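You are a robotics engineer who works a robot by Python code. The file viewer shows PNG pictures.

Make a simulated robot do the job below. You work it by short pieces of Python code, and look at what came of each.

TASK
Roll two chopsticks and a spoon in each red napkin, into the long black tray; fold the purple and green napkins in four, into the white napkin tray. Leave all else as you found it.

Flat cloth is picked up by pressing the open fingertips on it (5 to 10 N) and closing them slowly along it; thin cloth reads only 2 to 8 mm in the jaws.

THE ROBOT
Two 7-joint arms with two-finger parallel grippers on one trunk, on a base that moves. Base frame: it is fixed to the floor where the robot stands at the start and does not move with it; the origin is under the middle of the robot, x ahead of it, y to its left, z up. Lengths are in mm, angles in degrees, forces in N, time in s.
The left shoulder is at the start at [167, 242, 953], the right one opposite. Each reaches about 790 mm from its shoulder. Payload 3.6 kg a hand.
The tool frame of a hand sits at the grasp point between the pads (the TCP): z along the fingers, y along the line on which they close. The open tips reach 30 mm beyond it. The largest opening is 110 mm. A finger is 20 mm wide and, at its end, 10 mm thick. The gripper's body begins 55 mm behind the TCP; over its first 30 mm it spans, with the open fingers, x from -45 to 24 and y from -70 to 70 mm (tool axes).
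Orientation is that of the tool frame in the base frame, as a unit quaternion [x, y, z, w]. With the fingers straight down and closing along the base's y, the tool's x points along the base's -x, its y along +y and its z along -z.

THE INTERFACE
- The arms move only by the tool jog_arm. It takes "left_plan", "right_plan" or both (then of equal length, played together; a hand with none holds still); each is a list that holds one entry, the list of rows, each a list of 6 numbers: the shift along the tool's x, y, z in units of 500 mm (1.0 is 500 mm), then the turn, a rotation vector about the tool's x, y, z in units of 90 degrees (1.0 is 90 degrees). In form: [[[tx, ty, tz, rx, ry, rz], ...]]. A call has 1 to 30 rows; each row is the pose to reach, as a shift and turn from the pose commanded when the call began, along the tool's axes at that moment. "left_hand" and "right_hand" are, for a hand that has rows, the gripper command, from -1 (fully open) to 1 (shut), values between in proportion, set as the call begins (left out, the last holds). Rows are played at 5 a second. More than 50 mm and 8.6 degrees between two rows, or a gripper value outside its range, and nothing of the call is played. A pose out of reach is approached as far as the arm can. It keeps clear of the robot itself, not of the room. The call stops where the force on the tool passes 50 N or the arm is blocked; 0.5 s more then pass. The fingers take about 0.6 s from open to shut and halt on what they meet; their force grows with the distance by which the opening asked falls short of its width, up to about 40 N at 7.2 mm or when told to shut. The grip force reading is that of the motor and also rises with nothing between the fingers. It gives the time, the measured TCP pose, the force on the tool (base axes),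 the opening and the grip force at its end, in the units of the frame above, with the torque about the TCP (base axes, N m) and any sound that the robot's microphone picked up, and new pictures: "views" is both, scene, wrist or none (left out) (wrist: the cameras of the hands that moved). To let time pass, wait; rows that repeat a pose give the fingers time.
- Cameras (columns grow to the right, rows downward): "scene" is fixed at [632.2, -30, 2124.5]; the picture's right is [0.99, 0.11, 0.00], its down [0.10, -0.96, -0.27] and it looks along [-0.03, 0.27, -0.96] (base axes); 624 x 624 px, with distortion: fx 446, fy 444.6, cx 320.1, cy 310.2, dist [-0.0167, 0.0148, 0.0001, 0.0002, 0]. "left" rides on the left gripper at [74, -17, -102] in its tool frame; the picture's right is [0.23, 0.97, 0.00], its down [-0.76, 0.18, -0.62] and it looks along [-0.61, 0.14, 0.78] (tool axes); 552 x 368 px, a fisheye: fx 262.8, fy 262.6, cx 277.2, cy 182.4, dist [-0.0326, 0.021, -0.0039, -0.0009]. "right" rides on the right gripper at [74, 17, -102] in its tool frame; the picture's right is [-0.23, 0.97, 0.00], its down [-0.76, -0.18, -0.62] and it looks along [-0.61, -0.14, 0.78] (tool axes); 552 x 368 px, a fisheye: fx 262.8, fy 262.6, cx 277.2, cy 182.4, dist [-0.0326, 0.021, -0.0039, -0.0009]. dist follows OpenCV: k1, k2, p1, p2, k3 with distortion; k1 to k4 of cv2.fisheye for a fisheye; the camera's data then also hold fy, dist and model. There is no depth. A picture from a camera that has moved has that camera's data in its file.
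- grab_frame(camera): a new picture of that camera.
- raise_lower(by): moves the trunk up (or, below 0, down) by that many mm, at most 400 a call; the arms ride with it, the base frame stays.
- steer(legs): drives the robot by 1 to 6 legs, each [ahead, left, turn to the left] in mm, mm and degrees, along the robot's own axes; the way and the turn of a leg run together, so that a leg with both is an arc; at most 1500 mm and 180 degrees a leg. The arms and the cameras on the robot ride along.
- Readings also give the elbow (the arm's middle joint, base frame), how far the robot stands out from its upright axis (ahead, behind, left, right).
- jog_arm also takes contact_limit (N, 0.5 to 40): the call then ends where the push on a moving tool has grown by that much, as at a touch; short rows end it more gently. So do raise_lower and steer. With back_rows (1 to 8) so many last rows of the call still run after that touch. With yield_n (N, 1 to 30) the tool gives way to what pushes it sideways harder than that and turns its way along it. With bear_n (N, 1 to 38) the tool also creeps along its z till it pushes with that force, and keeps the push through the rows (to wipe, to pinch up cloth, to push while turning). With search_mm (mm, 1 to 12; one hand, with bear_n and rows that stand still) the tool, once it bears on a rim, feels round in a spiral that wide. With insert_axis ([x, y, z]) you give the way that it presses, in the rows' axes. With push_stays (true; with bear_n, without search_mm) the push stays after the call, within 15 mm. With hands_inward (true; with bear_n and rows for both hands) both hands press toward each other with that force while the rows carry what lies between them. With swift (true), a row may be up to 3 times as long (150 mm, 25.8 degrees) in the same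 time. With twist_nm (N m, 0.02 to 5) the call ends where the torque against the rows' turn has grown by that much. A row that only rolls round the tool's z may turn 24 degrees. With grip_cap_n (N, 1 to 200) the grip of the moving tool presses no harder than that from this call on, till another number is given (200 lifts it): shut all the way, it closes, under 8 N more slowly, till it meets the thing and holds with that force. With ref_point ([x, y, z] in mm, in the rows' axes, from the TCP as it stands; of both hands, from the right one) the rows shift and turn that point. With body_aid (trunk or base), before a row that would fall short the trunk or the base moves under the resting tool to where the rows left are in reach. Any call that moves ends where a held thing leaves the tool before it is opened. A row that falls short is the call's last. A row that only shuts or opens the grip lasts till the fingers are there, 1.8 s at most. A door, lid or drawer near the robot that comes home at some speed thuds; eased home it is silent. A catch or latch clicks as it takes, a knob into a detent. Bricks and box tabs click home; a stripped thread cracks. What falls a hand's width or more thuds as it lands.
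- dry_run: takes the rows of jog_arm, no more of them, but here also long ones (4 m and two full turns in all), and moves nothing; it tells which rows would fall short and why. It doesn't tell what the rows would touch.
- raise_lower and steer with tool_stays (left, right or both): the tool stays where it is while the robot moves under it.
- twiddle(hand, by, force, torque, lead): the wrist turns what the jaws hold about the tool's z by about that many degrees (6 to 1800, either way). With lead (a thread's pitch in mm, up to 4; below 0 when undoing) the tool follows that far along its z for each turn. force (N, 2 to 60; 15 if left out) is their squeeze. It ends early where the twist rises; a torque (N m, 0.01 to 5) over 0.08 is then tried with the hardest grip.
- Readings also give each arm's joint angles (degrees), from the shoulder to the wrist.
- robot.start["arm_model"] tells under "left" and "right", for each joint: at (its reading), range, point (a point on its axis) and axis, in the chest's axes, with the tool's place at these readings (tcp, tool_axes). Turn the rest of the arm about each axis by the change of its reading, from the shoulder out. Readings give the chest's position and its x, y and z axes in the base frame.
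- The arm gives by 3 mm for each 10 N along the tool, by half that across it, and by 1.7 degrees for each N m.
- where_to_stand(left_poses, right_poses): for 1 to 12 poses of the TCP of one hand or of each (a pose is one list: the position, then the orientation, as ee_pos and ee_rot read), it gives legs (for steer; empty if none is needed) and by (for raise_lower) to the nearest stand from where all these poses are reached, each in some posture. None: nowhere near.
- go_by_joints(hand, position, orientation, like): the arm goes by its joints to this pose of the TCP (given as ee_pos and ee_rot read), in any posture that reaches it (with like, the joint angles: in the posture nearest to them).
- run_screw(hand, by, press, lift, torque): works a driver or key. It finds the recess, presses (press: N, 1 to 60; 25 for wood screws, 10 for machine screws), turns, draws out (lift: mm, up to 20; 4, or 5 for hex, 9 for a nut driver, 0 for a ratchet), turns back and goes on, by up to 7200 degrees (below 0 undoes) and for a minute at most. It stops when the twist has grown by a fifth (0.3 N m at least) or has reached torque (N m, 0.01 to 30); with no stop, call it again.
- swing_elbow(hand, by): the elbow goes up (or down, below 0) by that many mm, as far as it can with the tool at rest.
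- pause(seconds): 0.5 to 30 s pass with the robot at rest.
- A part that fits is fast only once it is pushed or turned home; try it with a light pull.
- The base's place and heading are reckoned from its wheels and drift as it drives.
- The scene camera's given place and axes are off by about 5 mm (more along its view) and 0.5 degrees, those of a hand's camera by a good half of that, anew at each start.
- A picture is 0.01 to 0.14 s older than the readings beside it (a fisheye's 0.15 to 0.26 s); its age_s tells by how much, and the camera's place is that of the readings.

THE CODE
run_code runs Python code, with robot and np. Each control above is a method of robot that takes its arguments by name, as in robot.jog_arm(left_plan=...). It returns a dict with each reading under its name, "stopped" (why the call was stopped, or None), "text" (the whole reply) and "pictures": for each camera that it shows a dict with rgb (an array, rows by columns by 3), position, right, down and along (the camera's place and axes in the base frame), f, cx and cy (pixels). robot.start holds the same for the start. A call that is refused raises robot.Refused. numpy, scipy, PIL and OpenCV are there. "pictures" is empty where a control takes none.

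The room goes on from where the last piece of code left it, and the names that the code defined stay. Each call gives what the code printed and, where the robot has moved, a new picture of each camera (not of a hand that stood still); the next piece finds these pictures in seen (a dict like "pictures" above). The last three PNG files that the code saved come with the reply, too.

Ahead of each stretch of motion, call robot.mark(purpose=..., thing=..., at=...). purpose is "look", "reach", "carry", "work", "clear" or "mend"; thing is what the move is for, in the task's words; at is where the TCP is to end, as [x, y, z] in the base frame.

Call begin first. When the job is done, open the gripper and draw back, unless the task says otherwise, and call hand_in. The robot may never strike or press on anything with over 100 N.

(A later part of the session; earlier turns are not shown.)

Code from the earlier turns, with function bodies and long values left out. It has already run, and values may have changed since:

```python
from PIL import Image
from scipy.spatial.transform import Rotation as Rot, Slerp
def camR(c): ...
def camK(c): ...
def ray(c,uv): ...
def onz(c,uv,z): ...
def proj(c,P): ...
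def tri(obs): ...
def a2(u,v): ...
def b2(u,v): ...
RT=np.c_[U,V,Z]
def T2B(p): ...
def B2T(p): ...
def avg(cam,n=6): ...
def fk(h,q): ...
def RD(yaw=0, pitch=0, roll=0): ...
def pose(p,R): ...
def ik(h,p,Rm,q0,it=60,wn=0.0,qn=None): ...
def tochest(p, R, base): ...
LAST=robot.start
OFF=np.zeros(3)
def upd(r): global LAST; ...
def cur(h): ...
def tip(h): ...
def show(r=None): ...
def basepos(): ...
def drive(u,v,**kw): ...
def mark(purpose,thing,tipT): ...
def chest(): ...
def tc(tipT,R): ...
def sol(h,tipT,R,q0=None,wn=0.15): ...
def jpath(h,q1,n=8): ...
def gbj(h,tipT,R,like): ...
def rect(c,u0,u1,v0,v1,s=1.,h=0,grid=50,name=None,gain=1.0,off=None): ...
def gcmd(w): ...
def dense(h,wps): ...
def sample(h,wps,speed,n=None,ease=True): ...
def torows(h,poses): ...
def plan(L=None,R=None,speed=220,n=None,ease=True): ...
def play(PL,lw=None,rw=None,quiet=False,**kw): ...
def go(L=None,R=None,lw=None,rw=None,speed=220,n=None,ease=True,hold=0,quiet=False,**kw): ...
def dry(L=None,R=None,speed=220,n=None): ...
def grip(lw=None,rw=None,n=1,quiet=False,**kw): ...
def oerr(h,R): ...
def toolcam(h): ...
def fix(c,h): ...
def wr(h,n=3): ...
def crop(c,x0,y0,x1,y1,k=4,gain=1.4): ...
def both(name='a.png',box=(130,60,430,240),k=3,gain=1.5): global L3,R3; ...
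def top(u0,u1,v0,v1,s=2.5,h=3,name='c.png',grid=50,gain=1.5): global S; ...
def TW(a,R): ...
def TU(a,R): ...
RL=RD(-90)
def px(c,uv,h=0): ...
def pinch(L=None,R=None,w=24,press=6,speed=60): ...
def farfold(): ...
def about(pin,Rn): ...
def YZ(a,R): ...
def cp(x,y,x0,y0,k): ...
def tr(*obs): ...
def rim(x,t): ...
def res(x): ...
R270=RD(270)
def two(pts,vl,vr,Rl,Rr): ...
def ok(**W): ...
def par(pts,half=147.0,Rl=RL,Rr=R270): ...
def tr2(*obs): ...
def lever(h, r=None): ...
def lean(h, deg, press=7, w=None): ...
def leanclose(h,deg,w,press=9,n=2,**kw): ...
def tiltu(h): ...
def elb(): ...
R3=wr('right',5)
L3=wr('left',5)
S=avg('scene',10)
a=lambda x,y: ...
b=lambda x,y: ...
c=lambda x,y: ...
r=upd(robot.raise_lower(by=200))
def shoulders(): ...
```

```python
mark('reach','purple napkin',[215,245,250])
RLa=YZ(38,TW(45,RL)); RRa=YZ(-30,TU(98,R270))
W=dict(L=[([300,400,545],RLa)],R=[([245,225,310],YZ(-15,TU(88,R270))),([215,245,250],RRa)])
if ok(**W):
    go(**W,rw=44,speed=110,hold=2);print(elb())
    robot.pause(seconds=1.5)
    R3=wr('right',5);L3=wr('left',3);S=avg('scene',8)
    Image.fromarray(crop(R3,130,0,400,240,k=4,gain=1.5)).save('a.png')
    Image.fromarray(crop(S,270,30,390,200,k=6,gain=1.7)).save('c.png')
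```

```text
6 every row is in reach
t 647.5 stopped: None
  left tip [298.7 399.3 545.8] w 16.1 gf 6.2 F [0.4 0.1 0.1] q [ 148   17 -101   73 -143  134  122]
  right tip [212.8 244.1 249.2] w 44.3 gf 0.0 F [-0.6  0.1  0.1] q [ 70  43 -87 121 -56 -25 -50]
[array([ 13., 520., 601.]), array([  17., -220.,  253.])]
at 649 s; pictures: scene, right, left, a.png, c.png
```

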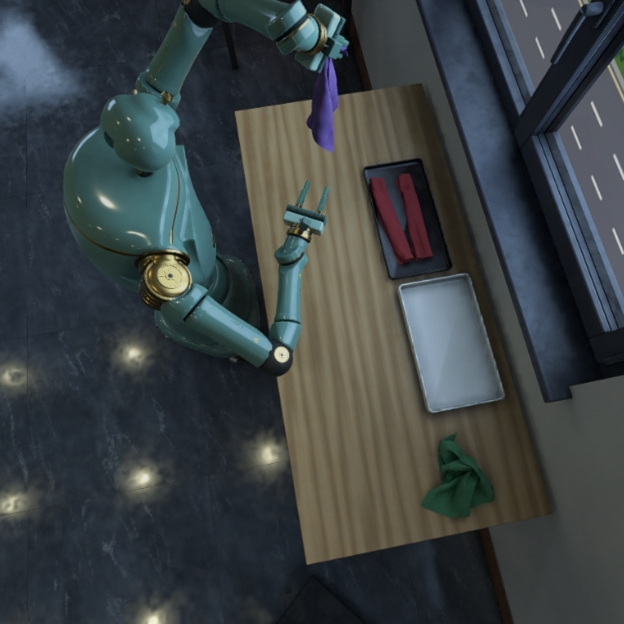

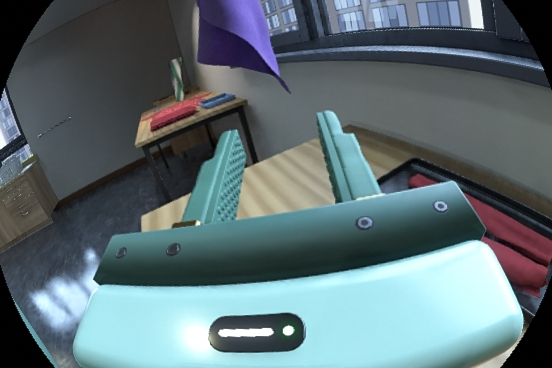

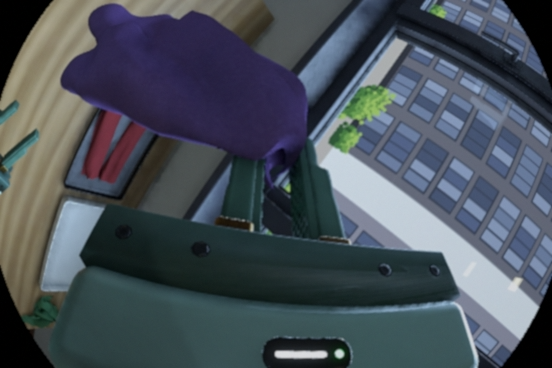

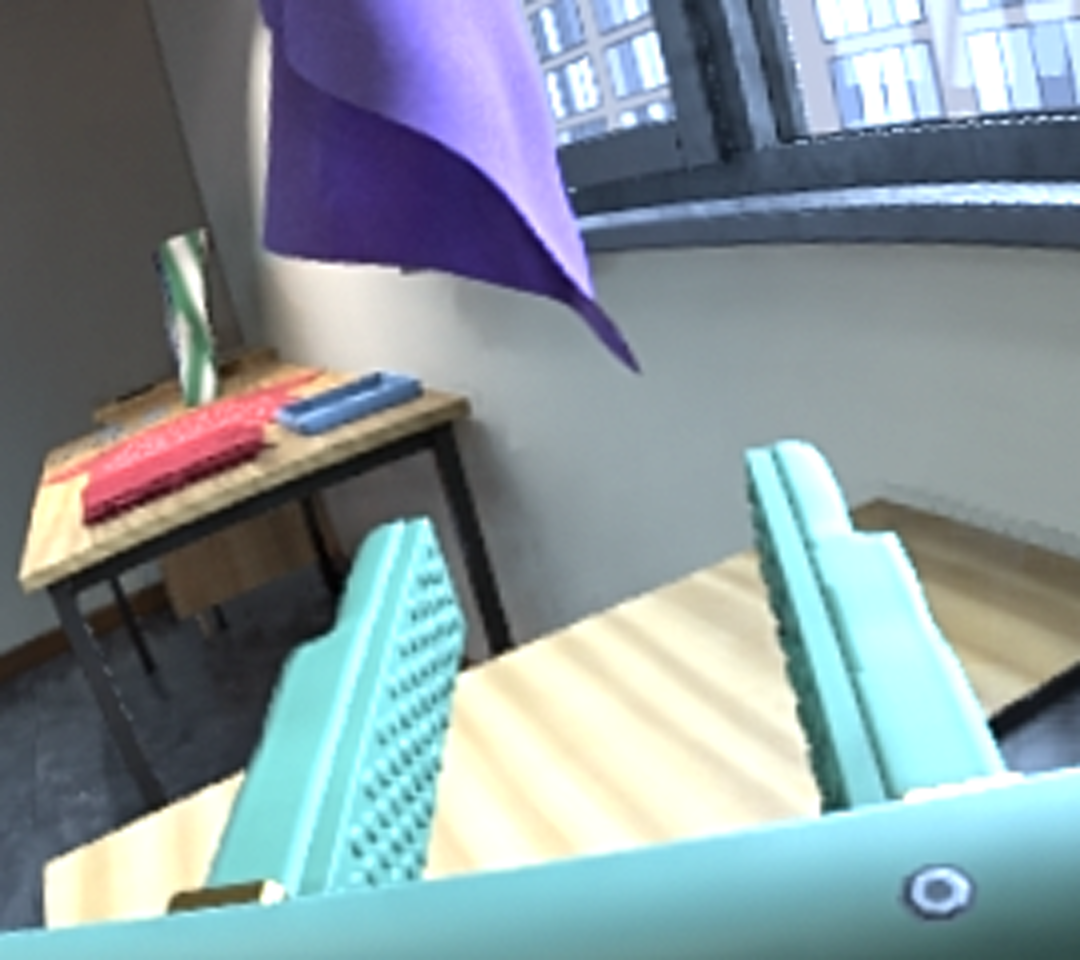

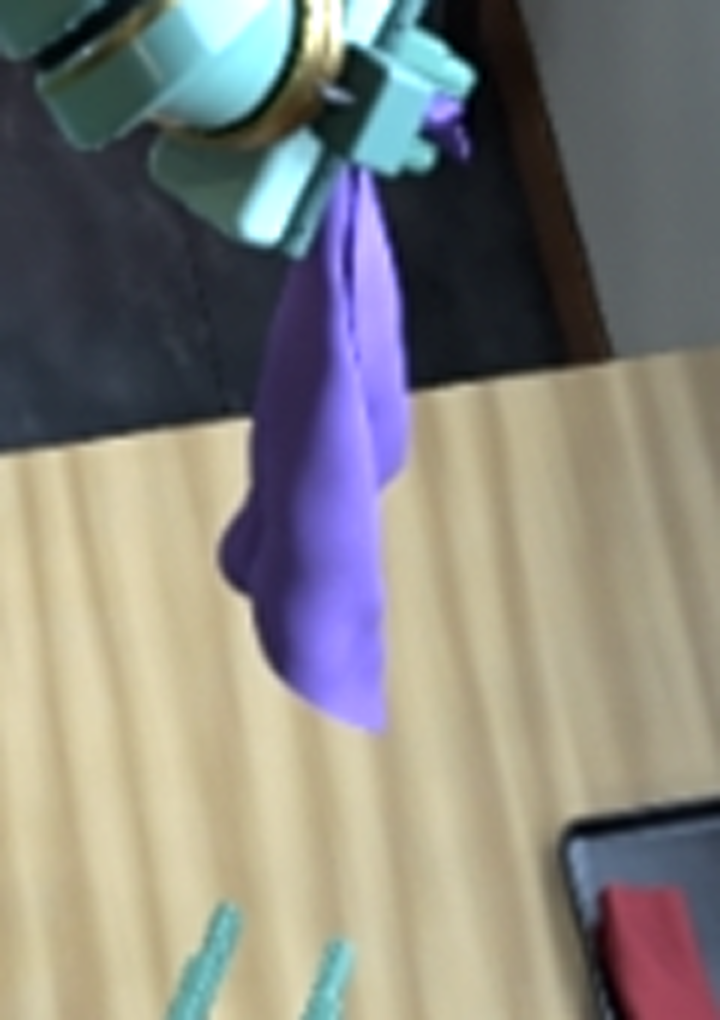

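```python
a=lambda x,y:(R3,cp(x,y,130,0,4)); c=lambda x,y:(S,cp(x,y,270,30,6))
K3,e=tr2(a(640,373),c(385,734));print(K3,e)
print('heel',tr2(a(272,45),c(255,620)))
def epi(c0,uv,c1,x0,y0,k,hs):
    return [(h,px(c0,uv,h).round()[:2],((proj(c1,T2B(px(c0,uv,h)-c1.get('off',0*OFF))[None])[0]-[x0,y0]+.5)*k).round()) for h in hs]
for xy in [(475,165),(400,120),(592,295),(265,248)]:
    print(xy); 
    uv=cp(*xy,130,0,4); p0=B2T(R3['position'])+R3.get('off',OFF); 
    d=px(R3,uv,200)-p0; d/=np.linalg.norm(d)
    if (RT.T@np.array(R3['along']))@d<0: d=-d
    for t in (190,210,230,250,270,290,320):
        P=p0+t*d; print('  ',t,P.round(),((proj(S,T2B(P)[None])[0]-[270,30]+.5)*6).round())
p,R=cur('right');print('K3 in tool',R.inv().apply(RT@(K3-tip('right'))))
```

```text
[277.5 336.8 252.2] [0.9, 0.9]
heel (array([214.4, 336.2, 350. ]), [3.0, 3.0])
(475, 165)
   190 [229. 288. 309.] [ 301. 1741.]
   210 [236. 307. 310.] [ 310. 1750.]
   230 [244. 325. 311.] [ 319. 1759.]
   250 [251. 344. 312.] [ 328. 1768.]
   270 [259. 362. 313.] [ 337. 1777.]
   290 [267. 381. 313.] [ 346. 1786.]
   320 [278. 409. 315.] [ 359. 1799.]
(400, 120)
   190 [219. 291. 321.] [ 277. 1717.]
   210 [225. 310. 323.] [ 284. 1724.]
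   230 [232. 329. 325.] [ 291. 1731.]
   250 [238. 348. 327.] [ 298. 1738.]
   270 [245. 367. 329.] [ 304. 1744.]
   290 [251. 385. 331.] [ 311. 1751.]
   320 [261. 414. 334.] [ 321. 1761.]
(592, 295)
   190 [241. 282. 281.] [ 331. 1771.]
   210 [250. 300. 279.] [ 342. 1782.]
   230 [259. 317. 277.] [ 354. 1794.]
   250 [268. 335. 275.] [ 366. 1806.]
   270 [277. 353. 273.] [ 377. 1817.]
   290 [286. 371. 270.] [ 388. 1828.]
   320 [299. 397. 267.] [ 405. 1845.]
(265, 248)
   190 [191. 299. 306.] [ 215. 1655.]
   210 [195. 319. 306.] [ 215. 1655.]
   230 [199. 339. 307.] [ 216. 1656.]
   250 [202. 358. 307.] [ 216. 1656.]
   270 [206. 378. 307.] [ 216. 1656.]
   290 [210. 398. 308.] [ 217. 1657.]
   320 [215. 427. 308.] [ 217. 1657.]
K3 in tool [-12.8  10.2 111.9]
at 649 s; pictures: none, as the robot has not moved
```

```python
def rel(h,d,rv=(0,0,0)):
    p,R=cur(h); return (tip(h)+RT.T@R.apply(d), R*Rot.from_rotvec(np.radians(rv)))
P,Rn=rel('right',[6,3,121],(0,0,-14)); print(P)
mark('reach','purple napkin',P)
W=dict(R=[rel('right',[3,3,70],(0,0,-10)),(P,Rn)])
if ok(**W):
    go(**W,rw=38,speed=110,hold=1);print(elb())
    R3=wr('right',4);S=avg('scene',6)
    Image.fromarray(crop(R3,150,0,400,240,k=4,gain=1.5)).save('a.png')
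    Image.fromarray(crop(S,290,90,370,200,k=8,gain=1.7)).save('c.png')
```

```text
[274.4 345.9 272.1]
4 every row is in reach
t 651.2 stopped: None
  left tip [298.7 399.1 546. ] w 16.1 gf 6.2 F [-1.  -0.4 -0.1] q [ 148   17 -101   73 -143  134  122]
  right tip [276.7 347.4 274.3] w 38.6 gf 0.0 F [ 1.  -0.9  0.3] q [ 81  22 -91 100 -47 -27 -63]
[array([ 13., 520., 601.]), array([  89., -121.,  276.])]
at 651 s; pictures: scene, right, a.png, c.png
```

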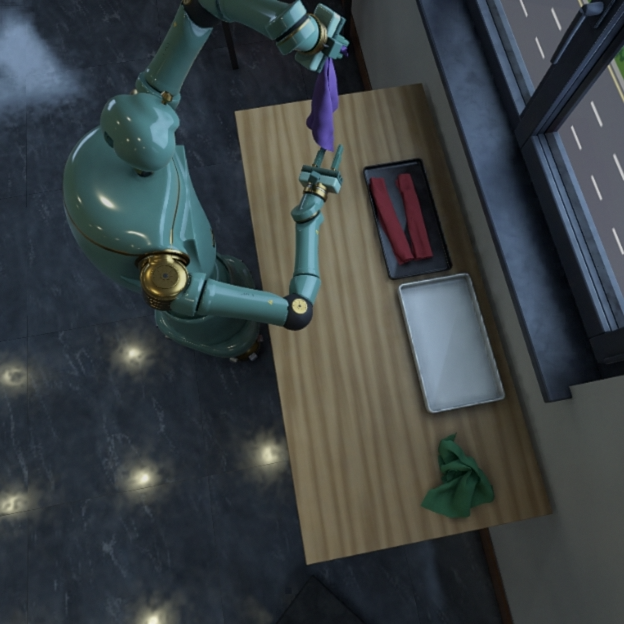

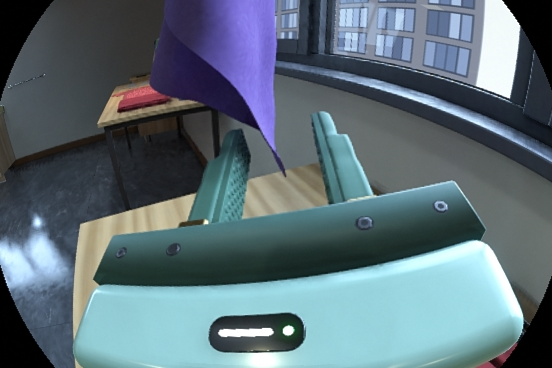

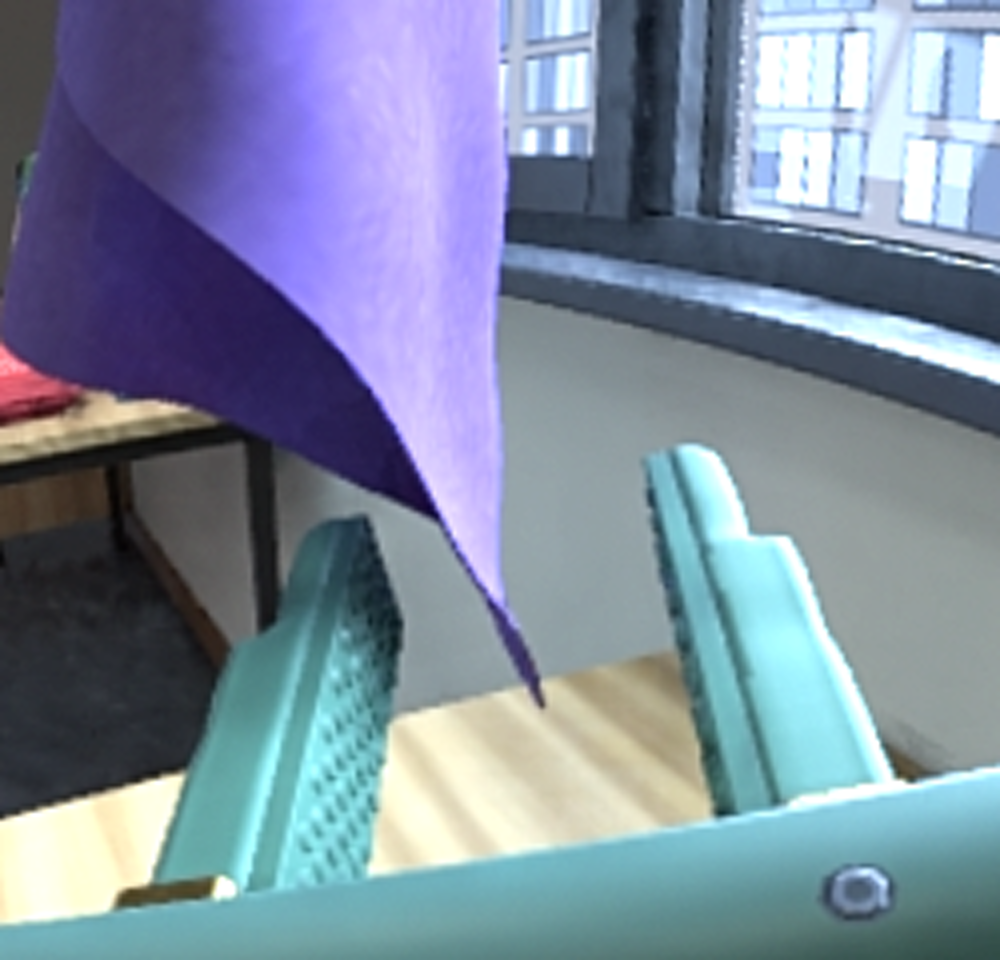

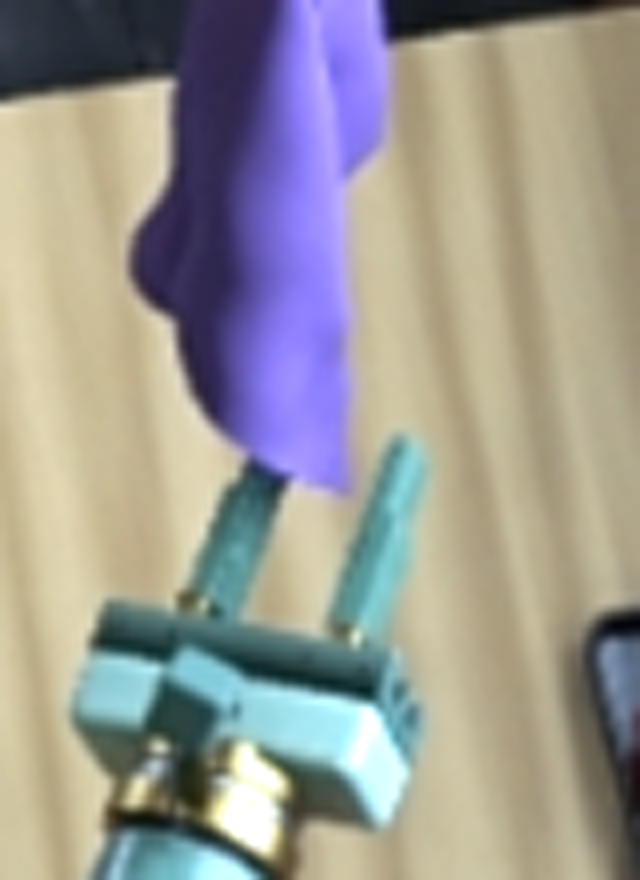

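```python
K3,e=tr2((R3,cp(543,708,150,0,4)),(S,cp(348,494,290,90,8)));p,R=cur('right');print(K3,e,R.inv().apply(RT@(K3-tip('right'))))
grip(rw=0,n=5,grip_cap_n=7.5)
R3=wr('right',4);Image.fromarray(crop(R3,150,0,400,240,k=4,gain=1.5)).save('a.png')
```

```text
[276.7 337.9 252.9] [0.1, 0.1] [-20.5  -0.4 -11.2]
t 654.5 stopped: None
  left tip [298.8 399.3 546. ] w 16.1 gf 6.7 F [ 0.3 -0.5  0.7] q [ 148   17 -101   73 -143  134  122]
  right tip [276.5 346.9 274. ] w 1.7 gf 8.2 F [-0.2  0.2 -0.3] q [ 81  22 -91 101 -46 -27 -64]
at 655 s; pictures: scene, right, a.png
```

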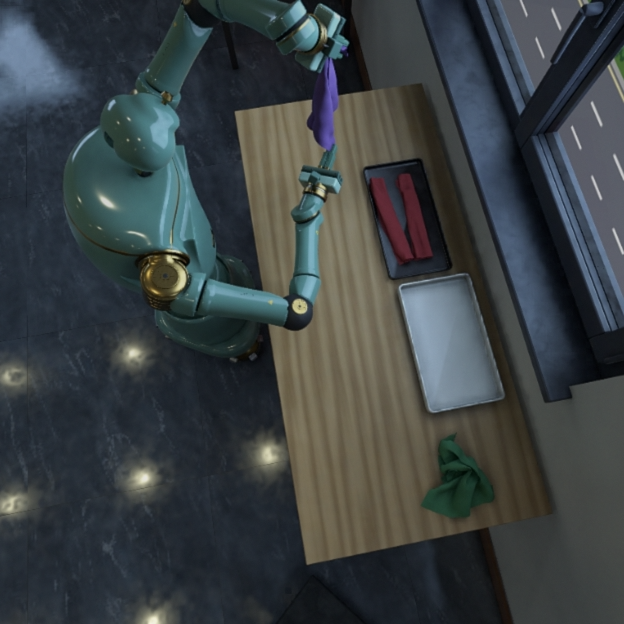

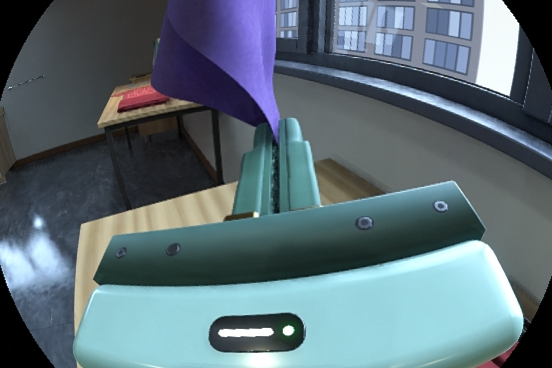

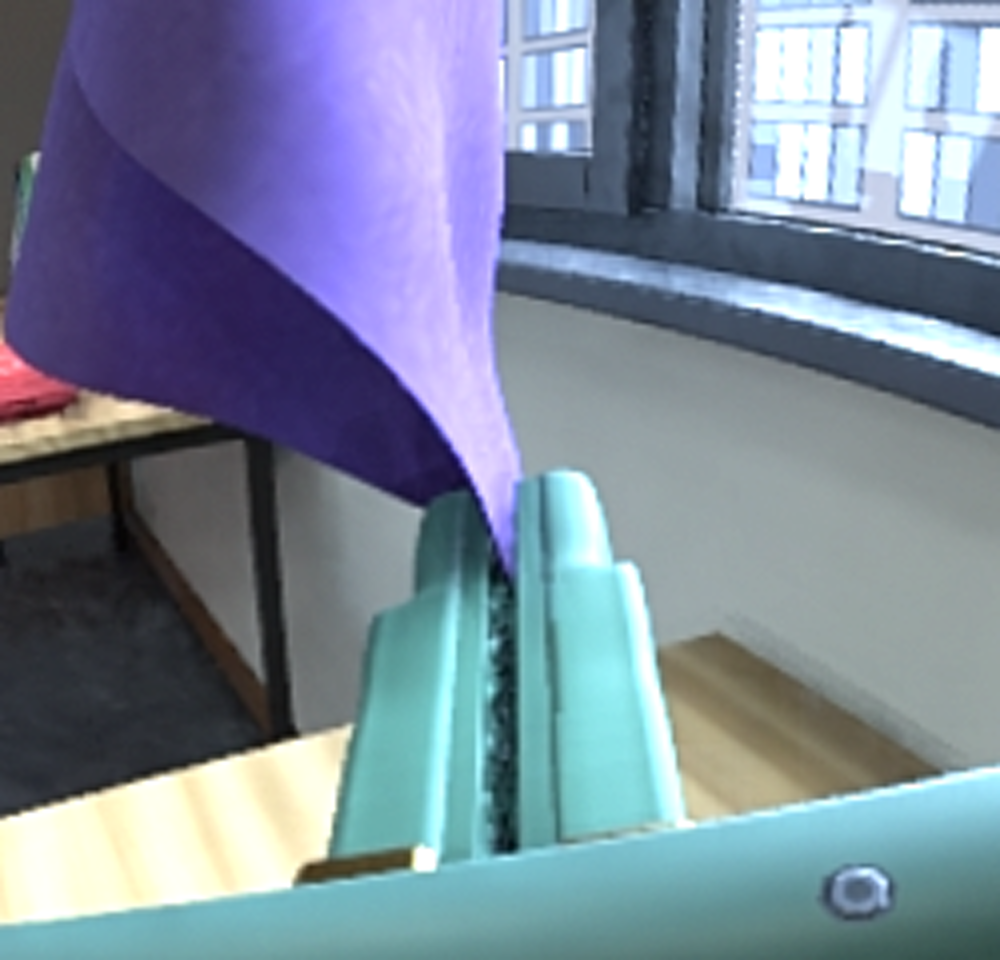

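```python
mark('carry','purple napkin',[250,200,490])
RRh=TW(35,TU(15,R270))
W=dict(L=[([305,465,485],YZ(20,TW(38,RL))),([285,425,395],TU(-20,TW(28,RL)))],R=[([268,285,385],YZ(-18,TW(15,TU(60,R270)))),([250,200,490],RRh)])
if ok(**W):
    go(**W,speed=160);print(elb())
    L3=wr('left',3);R3=wr('right',3);S=avg('scene',6)
    Image.fromarray(crop(S,240,10,400,200,k=5,gain=1.7)).save('c.png')
```

```text
12 every row is in reach
t 658.1 stopped: None
  left tip [284.7 423.4 393.2] w 16.0 gf 7.0 F [-0.3 -0.5 -0.4] q [ 118   52  -76  100 -115   99  117]
  right tip [249.6 199.4 490.1] w 1.7 gf 8.7 F [-0.7 -0.6  0. ] q [ 170   12 -130   90  -58   60  -55]
[array([  5., 683., 449.]), array([-69., -67., 662.])]
at 658 s; pictures: scene, right, left, c.png
```

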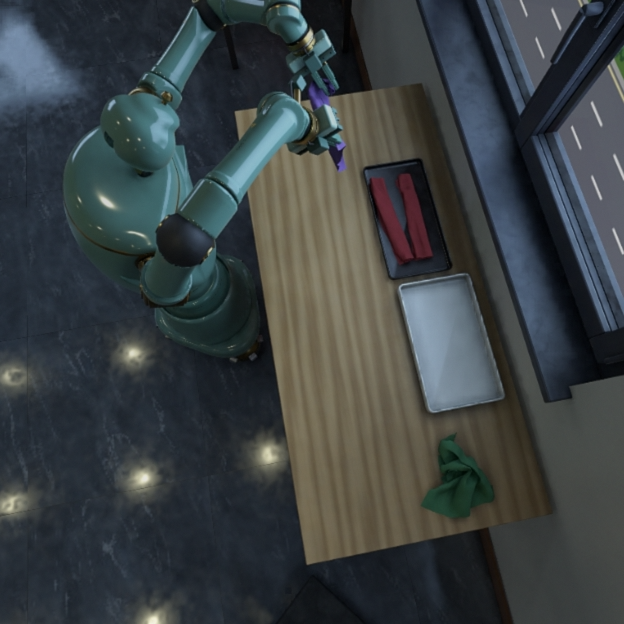

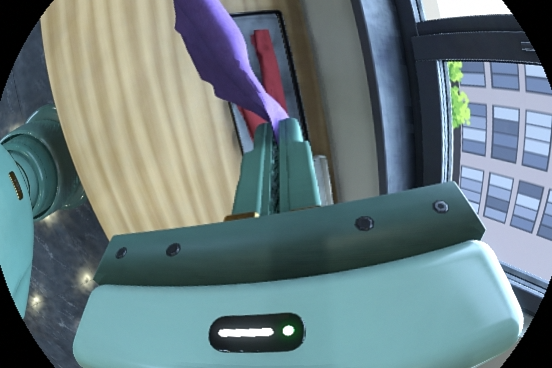

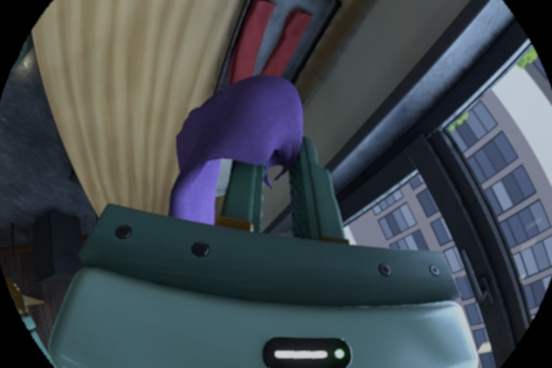

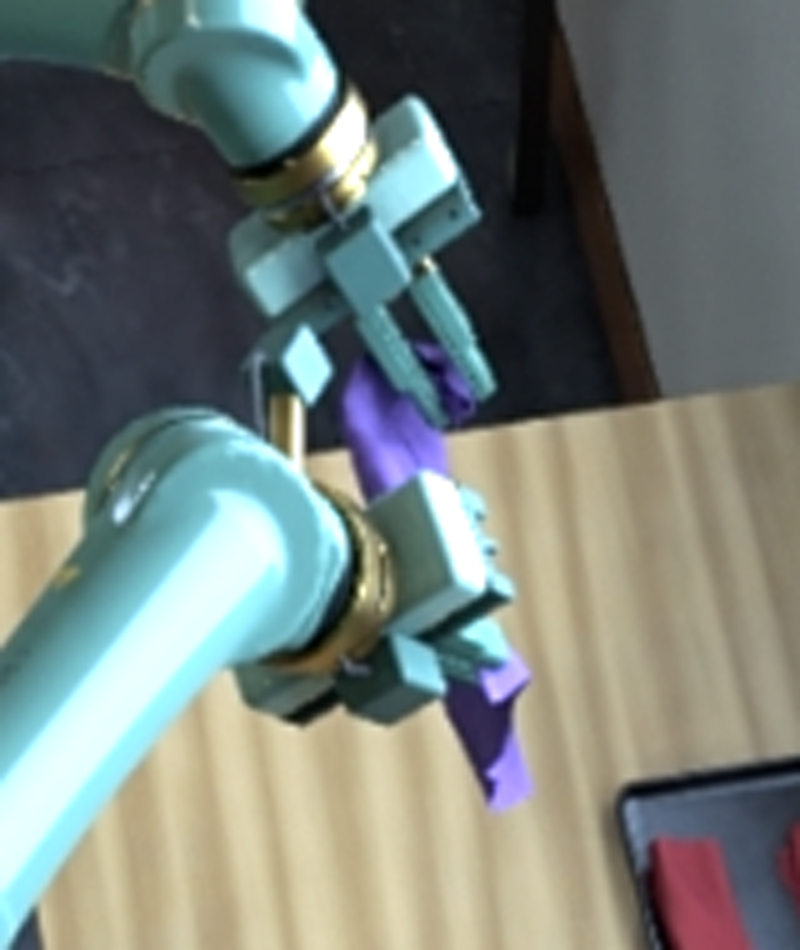

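```python
mark('reach','purple napkin',[200,400,270])
RLb=YZ(18,TU(-80,RL))
W=dict(L=[([275,455,400],TU(-35,TW(22,RL))),([235,450,330],YZ(10,TU(-60,TW(8,RL)))),([200,400,270],RLb)])
if ok(**W):
    grip(lw=44,n=3,quiet=True)
    go(**W,speed=150,hold=2);print(elb())
    robot.pause(seconds=1.5)
    L3=wr('left',4);R3=wr('right',3);S=avg('scene',6)
    Image.fromarray(crop(L3,130,0,430,240,k=3,gain=1.6)).save('a.png')
    Image.fromarray(crop(S,260,70,380,250,k=5,gain=1.7)).save('c.png')
```

```text
9 every row is in reach
t 661.7 stopped: None
  left tip [201.  400.4 274.3] w 44.1 gf 0.1 F [ 0.7 -0.3 -0.5] q [ 59  77 -56 116 -36  42  90]
  right tip [249.6 199.5 490.3] w 1.7 gf 8.1 F [-0.3  0.2  0.5] q [ 170   12 -130   90  -58   60  -55]
[array([-117.,  753.,  326.]), array([-69., -67., 662.])]
at 663 s; pictures: scene, left, a.png, c.png
```

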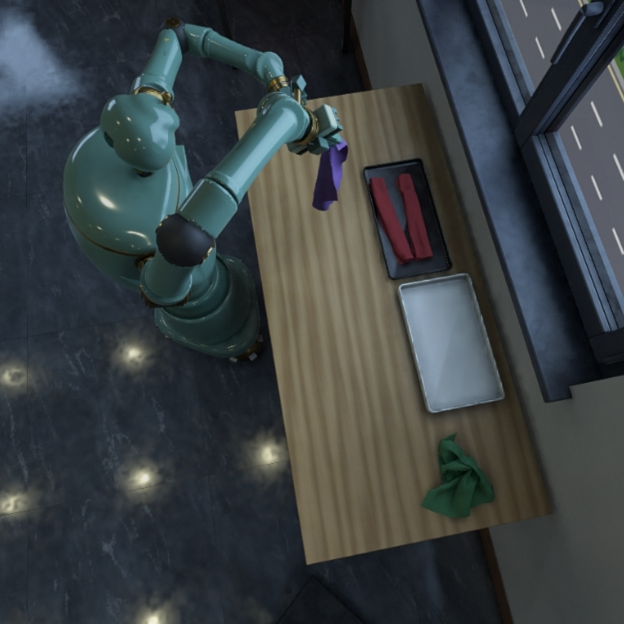

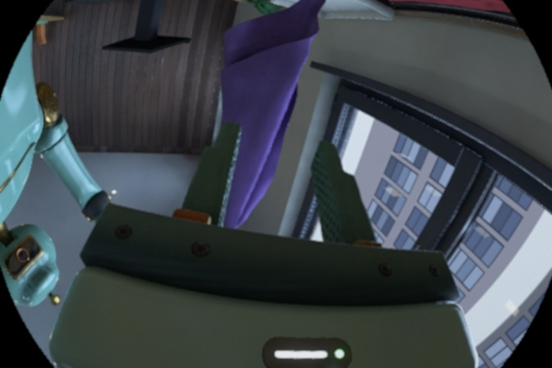

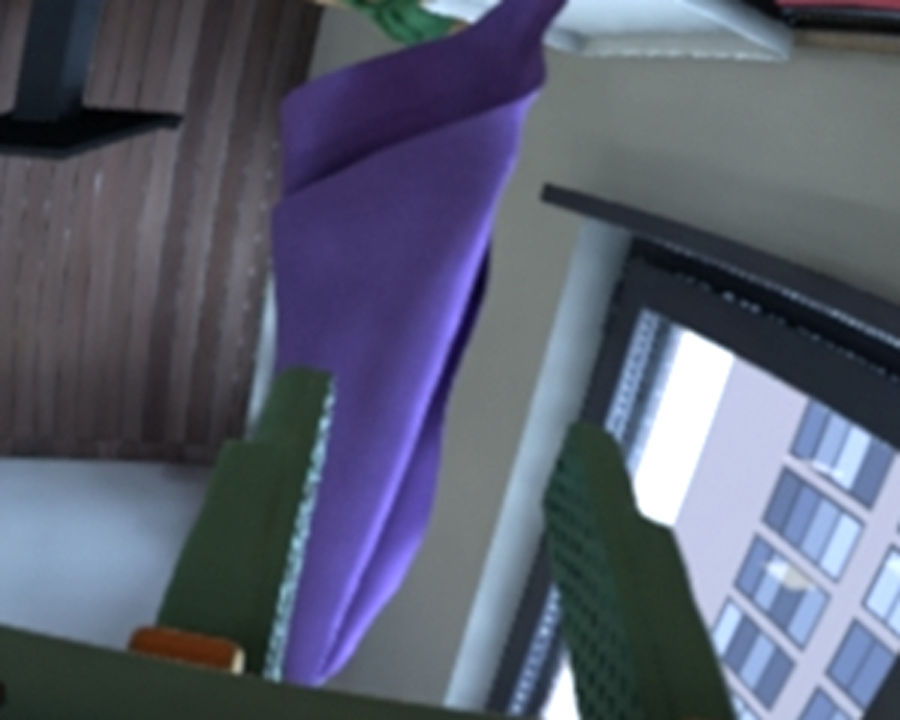

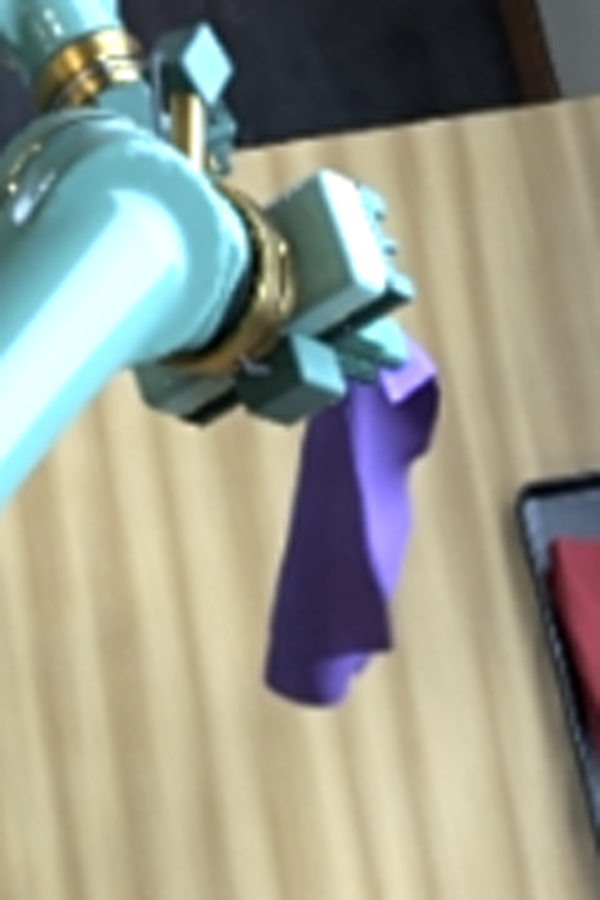

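```python
R3=wr('right',5);L3=wr('left',6);S=avg('scene',10)
Image.fromarray(crop(R3,100,0,340,170,k=4,gain=1.5)).save('b.png')
im=crop(L3,190,0,350,240,k=4,gain=2.0); Image.fromarray(im).save('a.png')
Image.fromarray(crop(S,300,125,360,220,k=10,gain=2.0)).save('c.png')
print('Lcam',B2T(L3['position']),'Rcam',B2T(R3['position']))
def ray(c0,uv,ts,*others):
    p0=B2T(c0['position'])+(c0.get('off',OFF) if c0['model']=='fisheye' else 0)
    h=p0[2]-50
    d=px(c0,uv,h)-p0; d/=np.linalg.norm(d)
    q=proj(c0,T2B(p0+100*d-(c0.get('off',OFF) if c0['model']=='fisheye' else 0)))
    if np.linalg.norm(np.ravel(q)-uv)>3: d=-d
    for t in ts:
        P=p0+t*d
        print('  ',t,P.round(),[((np.ravel(proj(c,T2B(P-(c.get('off',OFF) if c['model']=='fisheye' else 0))))-[x0,y0]+.5)*k).round() for c,x0,y0,k in others])
import inspect
```

```text
Lcam [142.9 533.2 221.5] Rcam [177.8 238.5 622.3]
at 666 s; pictures: b.png, a.png, c.png
```

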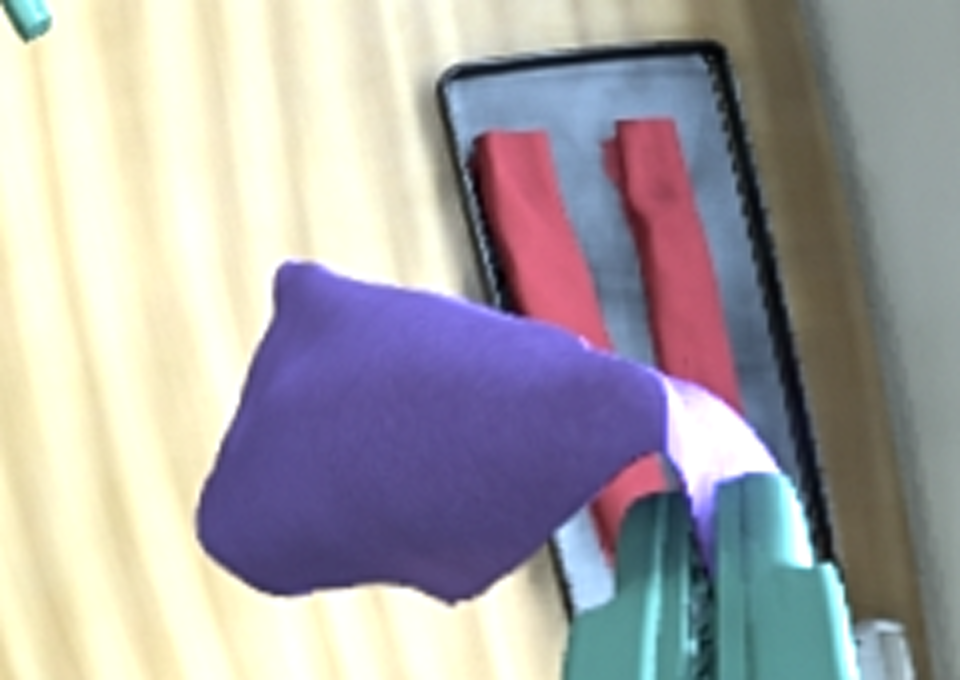

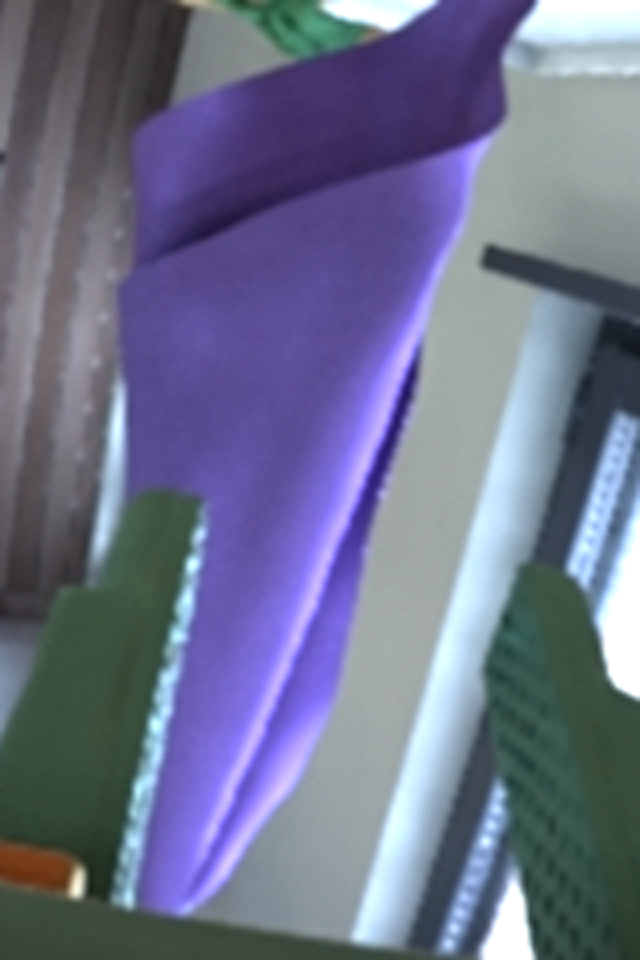

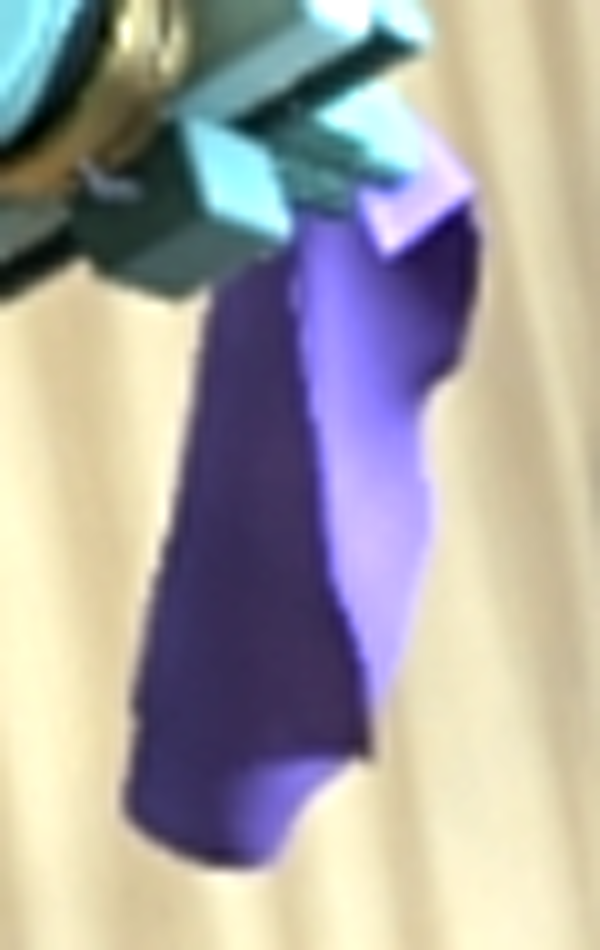

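```python
import linecache,re
along_ray=ray
found=[]
for k,vv in list(linecache.cache.items()):
    try: src=''.join(vv[2])
    except Exception: continue
    if 'def ray(c,uv)' in src:
        m=re.search(r'def ray\(c,uv\):.*?(?=\ndef |\n[^\s])',src,re.S); found.append(m.group(0))
print(len(found)); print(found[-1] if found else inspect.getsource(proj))
```

```text
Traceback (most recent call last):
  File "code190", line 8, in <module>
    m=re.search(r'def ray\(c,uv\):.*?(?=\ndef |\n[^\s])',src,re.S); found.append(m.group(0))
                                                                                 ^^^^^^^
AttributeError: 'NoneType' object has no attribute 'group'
at 666 s; pictures: none, as the robot has not moved
```

```python
exec(found[0])
a=lambda x,y:(L3,cp(x,y,190,0,4)); b=lambda x,y:(R3,cp(x,y,100,0,4)); c=lambda x,y:(S,cp(x,y,300,125,10))
print('corner A',tr2(b(453,603),c(372,762)))
print('corner B',tr2(a(120,287),b(283,266)))
print('lobe',tr2(a(137,130),c(127,810)))
V3=[(L3,190,0,4),(R3,100,0,4),(S,300,125,10)]
print('a 120,287');along_ray(*a(120,287),range(260,380,20),*V3[1:])
print('a 503,122');along_ray(*a(503,122),range(260,380,20),*V3[1:])
print('c 372,762');along_ray(*c(372,762),range(1200,1340,20),*V3[:2])
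print('a 535,0');along_ray(*a(520,0),range(260,400,20),*V3[1:])
```

```text
corner A (array([255.8, 161.9, 289.5]), [4.6, 4.6])
corner B (array([211.6, 284.1, 254.7]), [30.6, 30.6])
lobe (array([190.7, 203.8, 207.2]), [0.9, 0.9])
a 120,287
   260 [183. 273. 249.] [array([132., 368.]), array([ 51., 525.])]
   280 [186. 253. 251.] [array([156., 418.]), array([ 74., 579.])]
   300 [189. 234. 253.] [array([180., 469.]), array([ 98., 634.])]
   320 [192. 214. 256.] [array([205., 520.]), array([121., 690.])]
   340 [196. 194. 258.] [array([231., 571.]), array([145., 747.])]
   360 [199. 175. 260.] [array([258., 622.]), array([169., 804.])]
a 503,122
   260 [259. 298. 190.] [array([297., 268.]), array([297., 523.])]
   280 [268. 280. 188.] [array([326., 303.]), array([338., 574.])]
   300 [277. 263. 185.] [array([356., 338.]), array([379., 626.])]
   320 [286. 245. 183.] [array([385., 372.]), array([420., 677.])]
   340 [295. 227. 180.] [array([414., 406.]), array([462., 729.])]
   360 [304. 210. 178.] [array([442., 439.]), array([503., 781.])]
c 372,762
   1200 [249. 153. 304.] [array([224., 411.]), array([443., 649.])]
   1220 [252. 162. 286.] [array([246., 373.]), array([427., 611.])]
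   1240 [254. 172. 269.] [array([269., 333.]), array([412., 577.])]
   1260 [257. 182. 252.] [array([294., 291.]), array([399., 545.])]
   1280 [259. 191. 234.] [array([321., 247.]), array([387., 516.])]
   1300 [262. 201. 217.] [array([349., 201.]), array([377., 489.])]
   1320 [264. 211. 200.] [array([379., 154.]), array([367., 464.])]
a 535,0
   260 [254. 302. 159.] [array([273., 277.]), array([275., 572.])]
   280 [262. 284. 155.] [array([299., 310.]), array([313., 626.])]
   300 [271. 267. 150.] [array([325., 343.]), array([352., 680.])]
   320 [279. 249. 145.] [array([351., 375.]), array([390., 734.])]
   340 [288. 232. 140.] [array([375., 406.]), array([429., 788.])]
   360 [296. 215. 136.] [array([400., 437.]), array([467., 842.])]
   380 [305. 197. 131.] [array([424., 466.]), array([505., 896.])]
at 666 s; pictures: none, as the robot has not moved
```

```python
mark('carry','purple napkin',[205,110,465])
W=dict(R=[([230,165,480],TW(18,TU(-8,R270))),([205,110,465],TW(5,TU(-32,R270)))])
if ok(**W):
    go(**W,speed=130,hold=2);print(elb())
    robot.pause(seconds=2)
    L3=wr('left',4);R3=wr('right',3);S=avg('scene',6)
    Image.fromarray(crop(L3,170,0,370,240,k=4,gain=1.8)).save('a.png')
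    Image.fromarray(crop(R3,100,0,340,170,k=4,gain=1.5)).save('b.png')
    Image.fromarray(crop(S,270,130,370,270,k=7,gain=1.8)).save('c.png')
```

```text
9 every row is in reach
t 668.1 stopped: None
  left tip [201.  400.4 274.4] w 44.1 gf 0.1 F [-0.5  0.6  0.5] q [ 59  77 -56 116 -36  42  90]
  right tip [205.3 112.4 466.1] w 1.7 gf 7.6 F [-0.4 -0.7  0. ] q [ 159   -7 -134   65  -96  138  -99]
[array([-117.,  756.,  329.]), array([-20.,  34., 630.])]
at 670 s; pictures: scene, right, a.png, b.png, c.png
```

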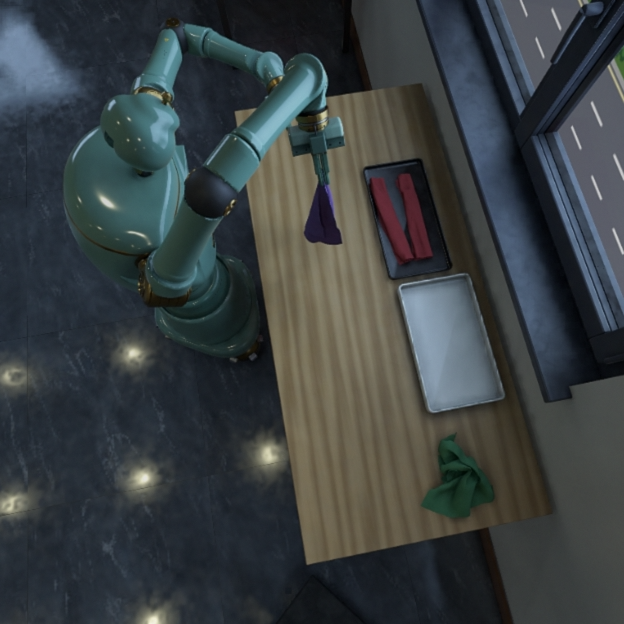

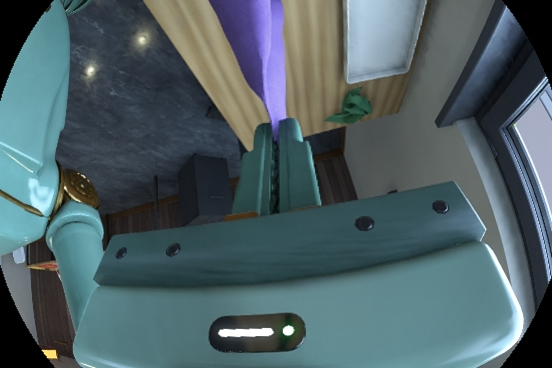

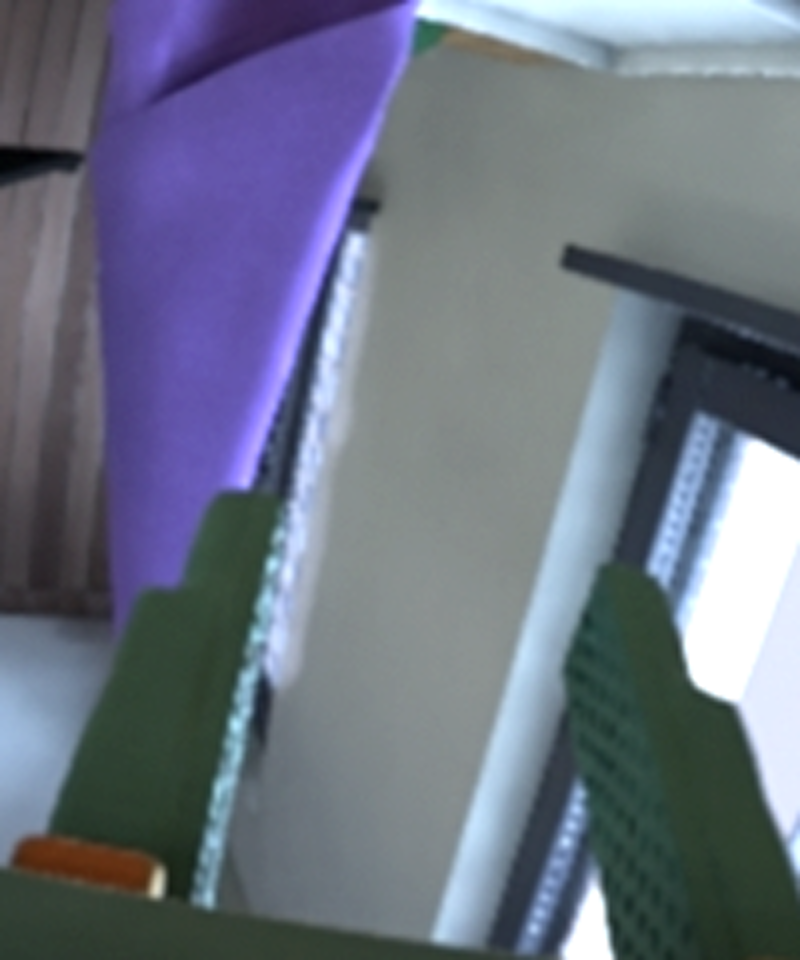

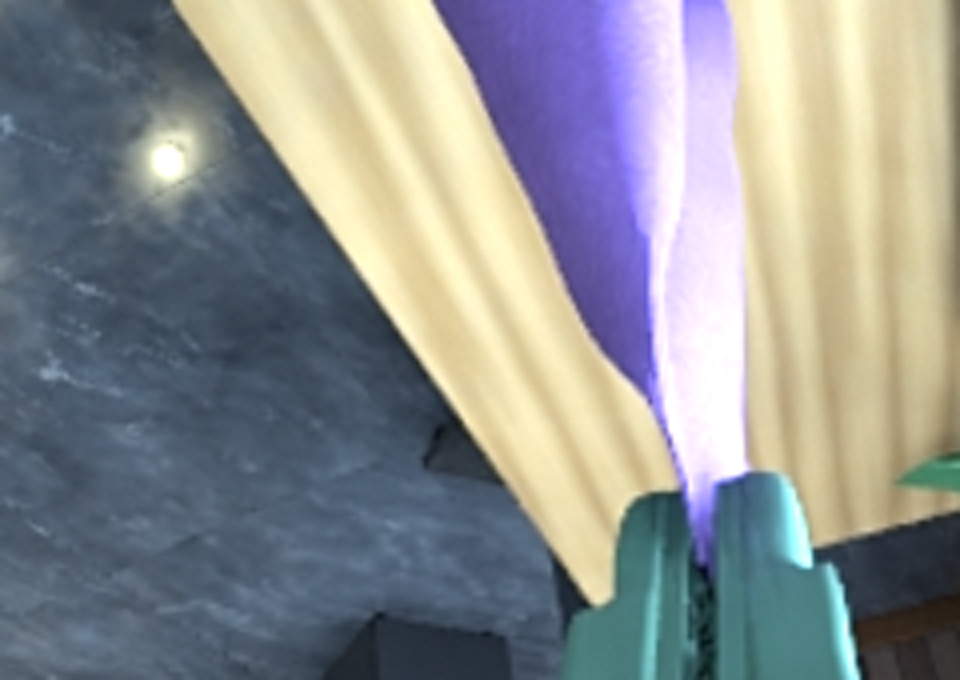

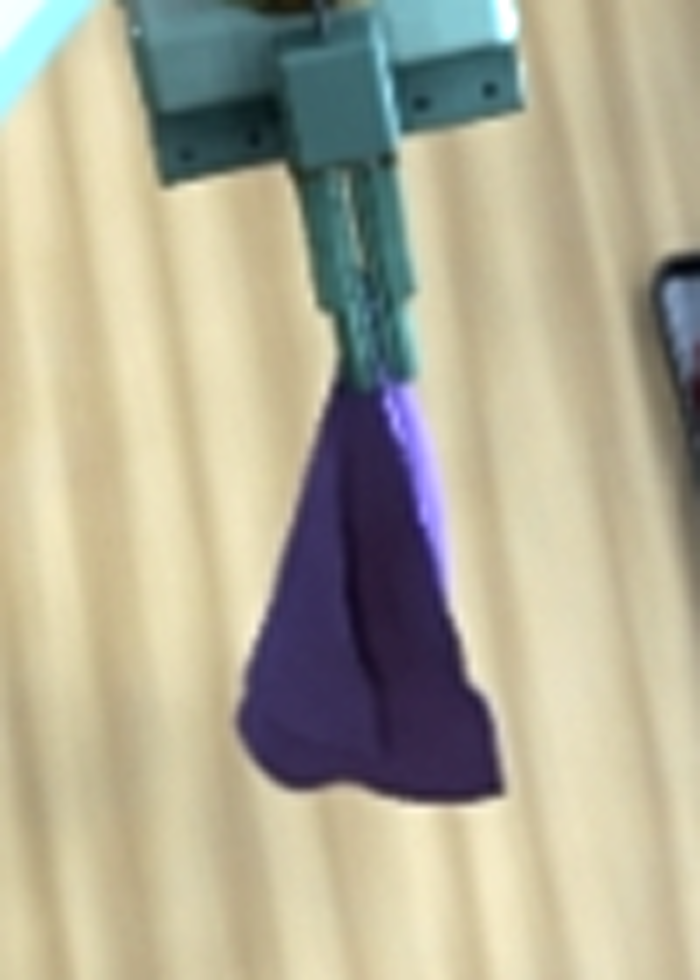

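```python
mark('carry','purple napkin',[270,170,470])
Rs=lambda s,t,w=0: TW(w,YZ(-s,TU(-t,R270)))
W=dict(R=[([205,115,460],Rs(45,14,8)),([210,120,460],Rs(90,0,8)),([225,135,462],Rs(135,10,8)),([250,155,466],Rs(180,24,5)),([270,170,470],Rs(228,30))])
if ok(**W):
    go(**W,speed=130,hold=2);print(elb())
    robot.pause(seconds=2)
    L3=wr('left',4);R3=wr('right',3);S=avg('scene',6)
    Image.fromarray(crop(L3,170,0,370,240,k=4,gain=1.8)).save('a.png')
    Image.fromarray(crop(R3,100,0,340,170,k=4,gain=1.5)).save('b.png')
    Image.fromarray(crop(S,280,100,380,240,k=7,gain=1.8)).save('c.png')
```

```text
31 right hand would fall short: row 24, 25, 26, 27, 28, 29, 30 (row 24: joint 3, 6 at its end (1 is at the shoulder); short by 5.0 mm and 294.0 degrees; another posture of the arm reaches the last pose; with body_aid the robot looks for a place from which the rows are in reach)
at 670 s; pictures: scene
```

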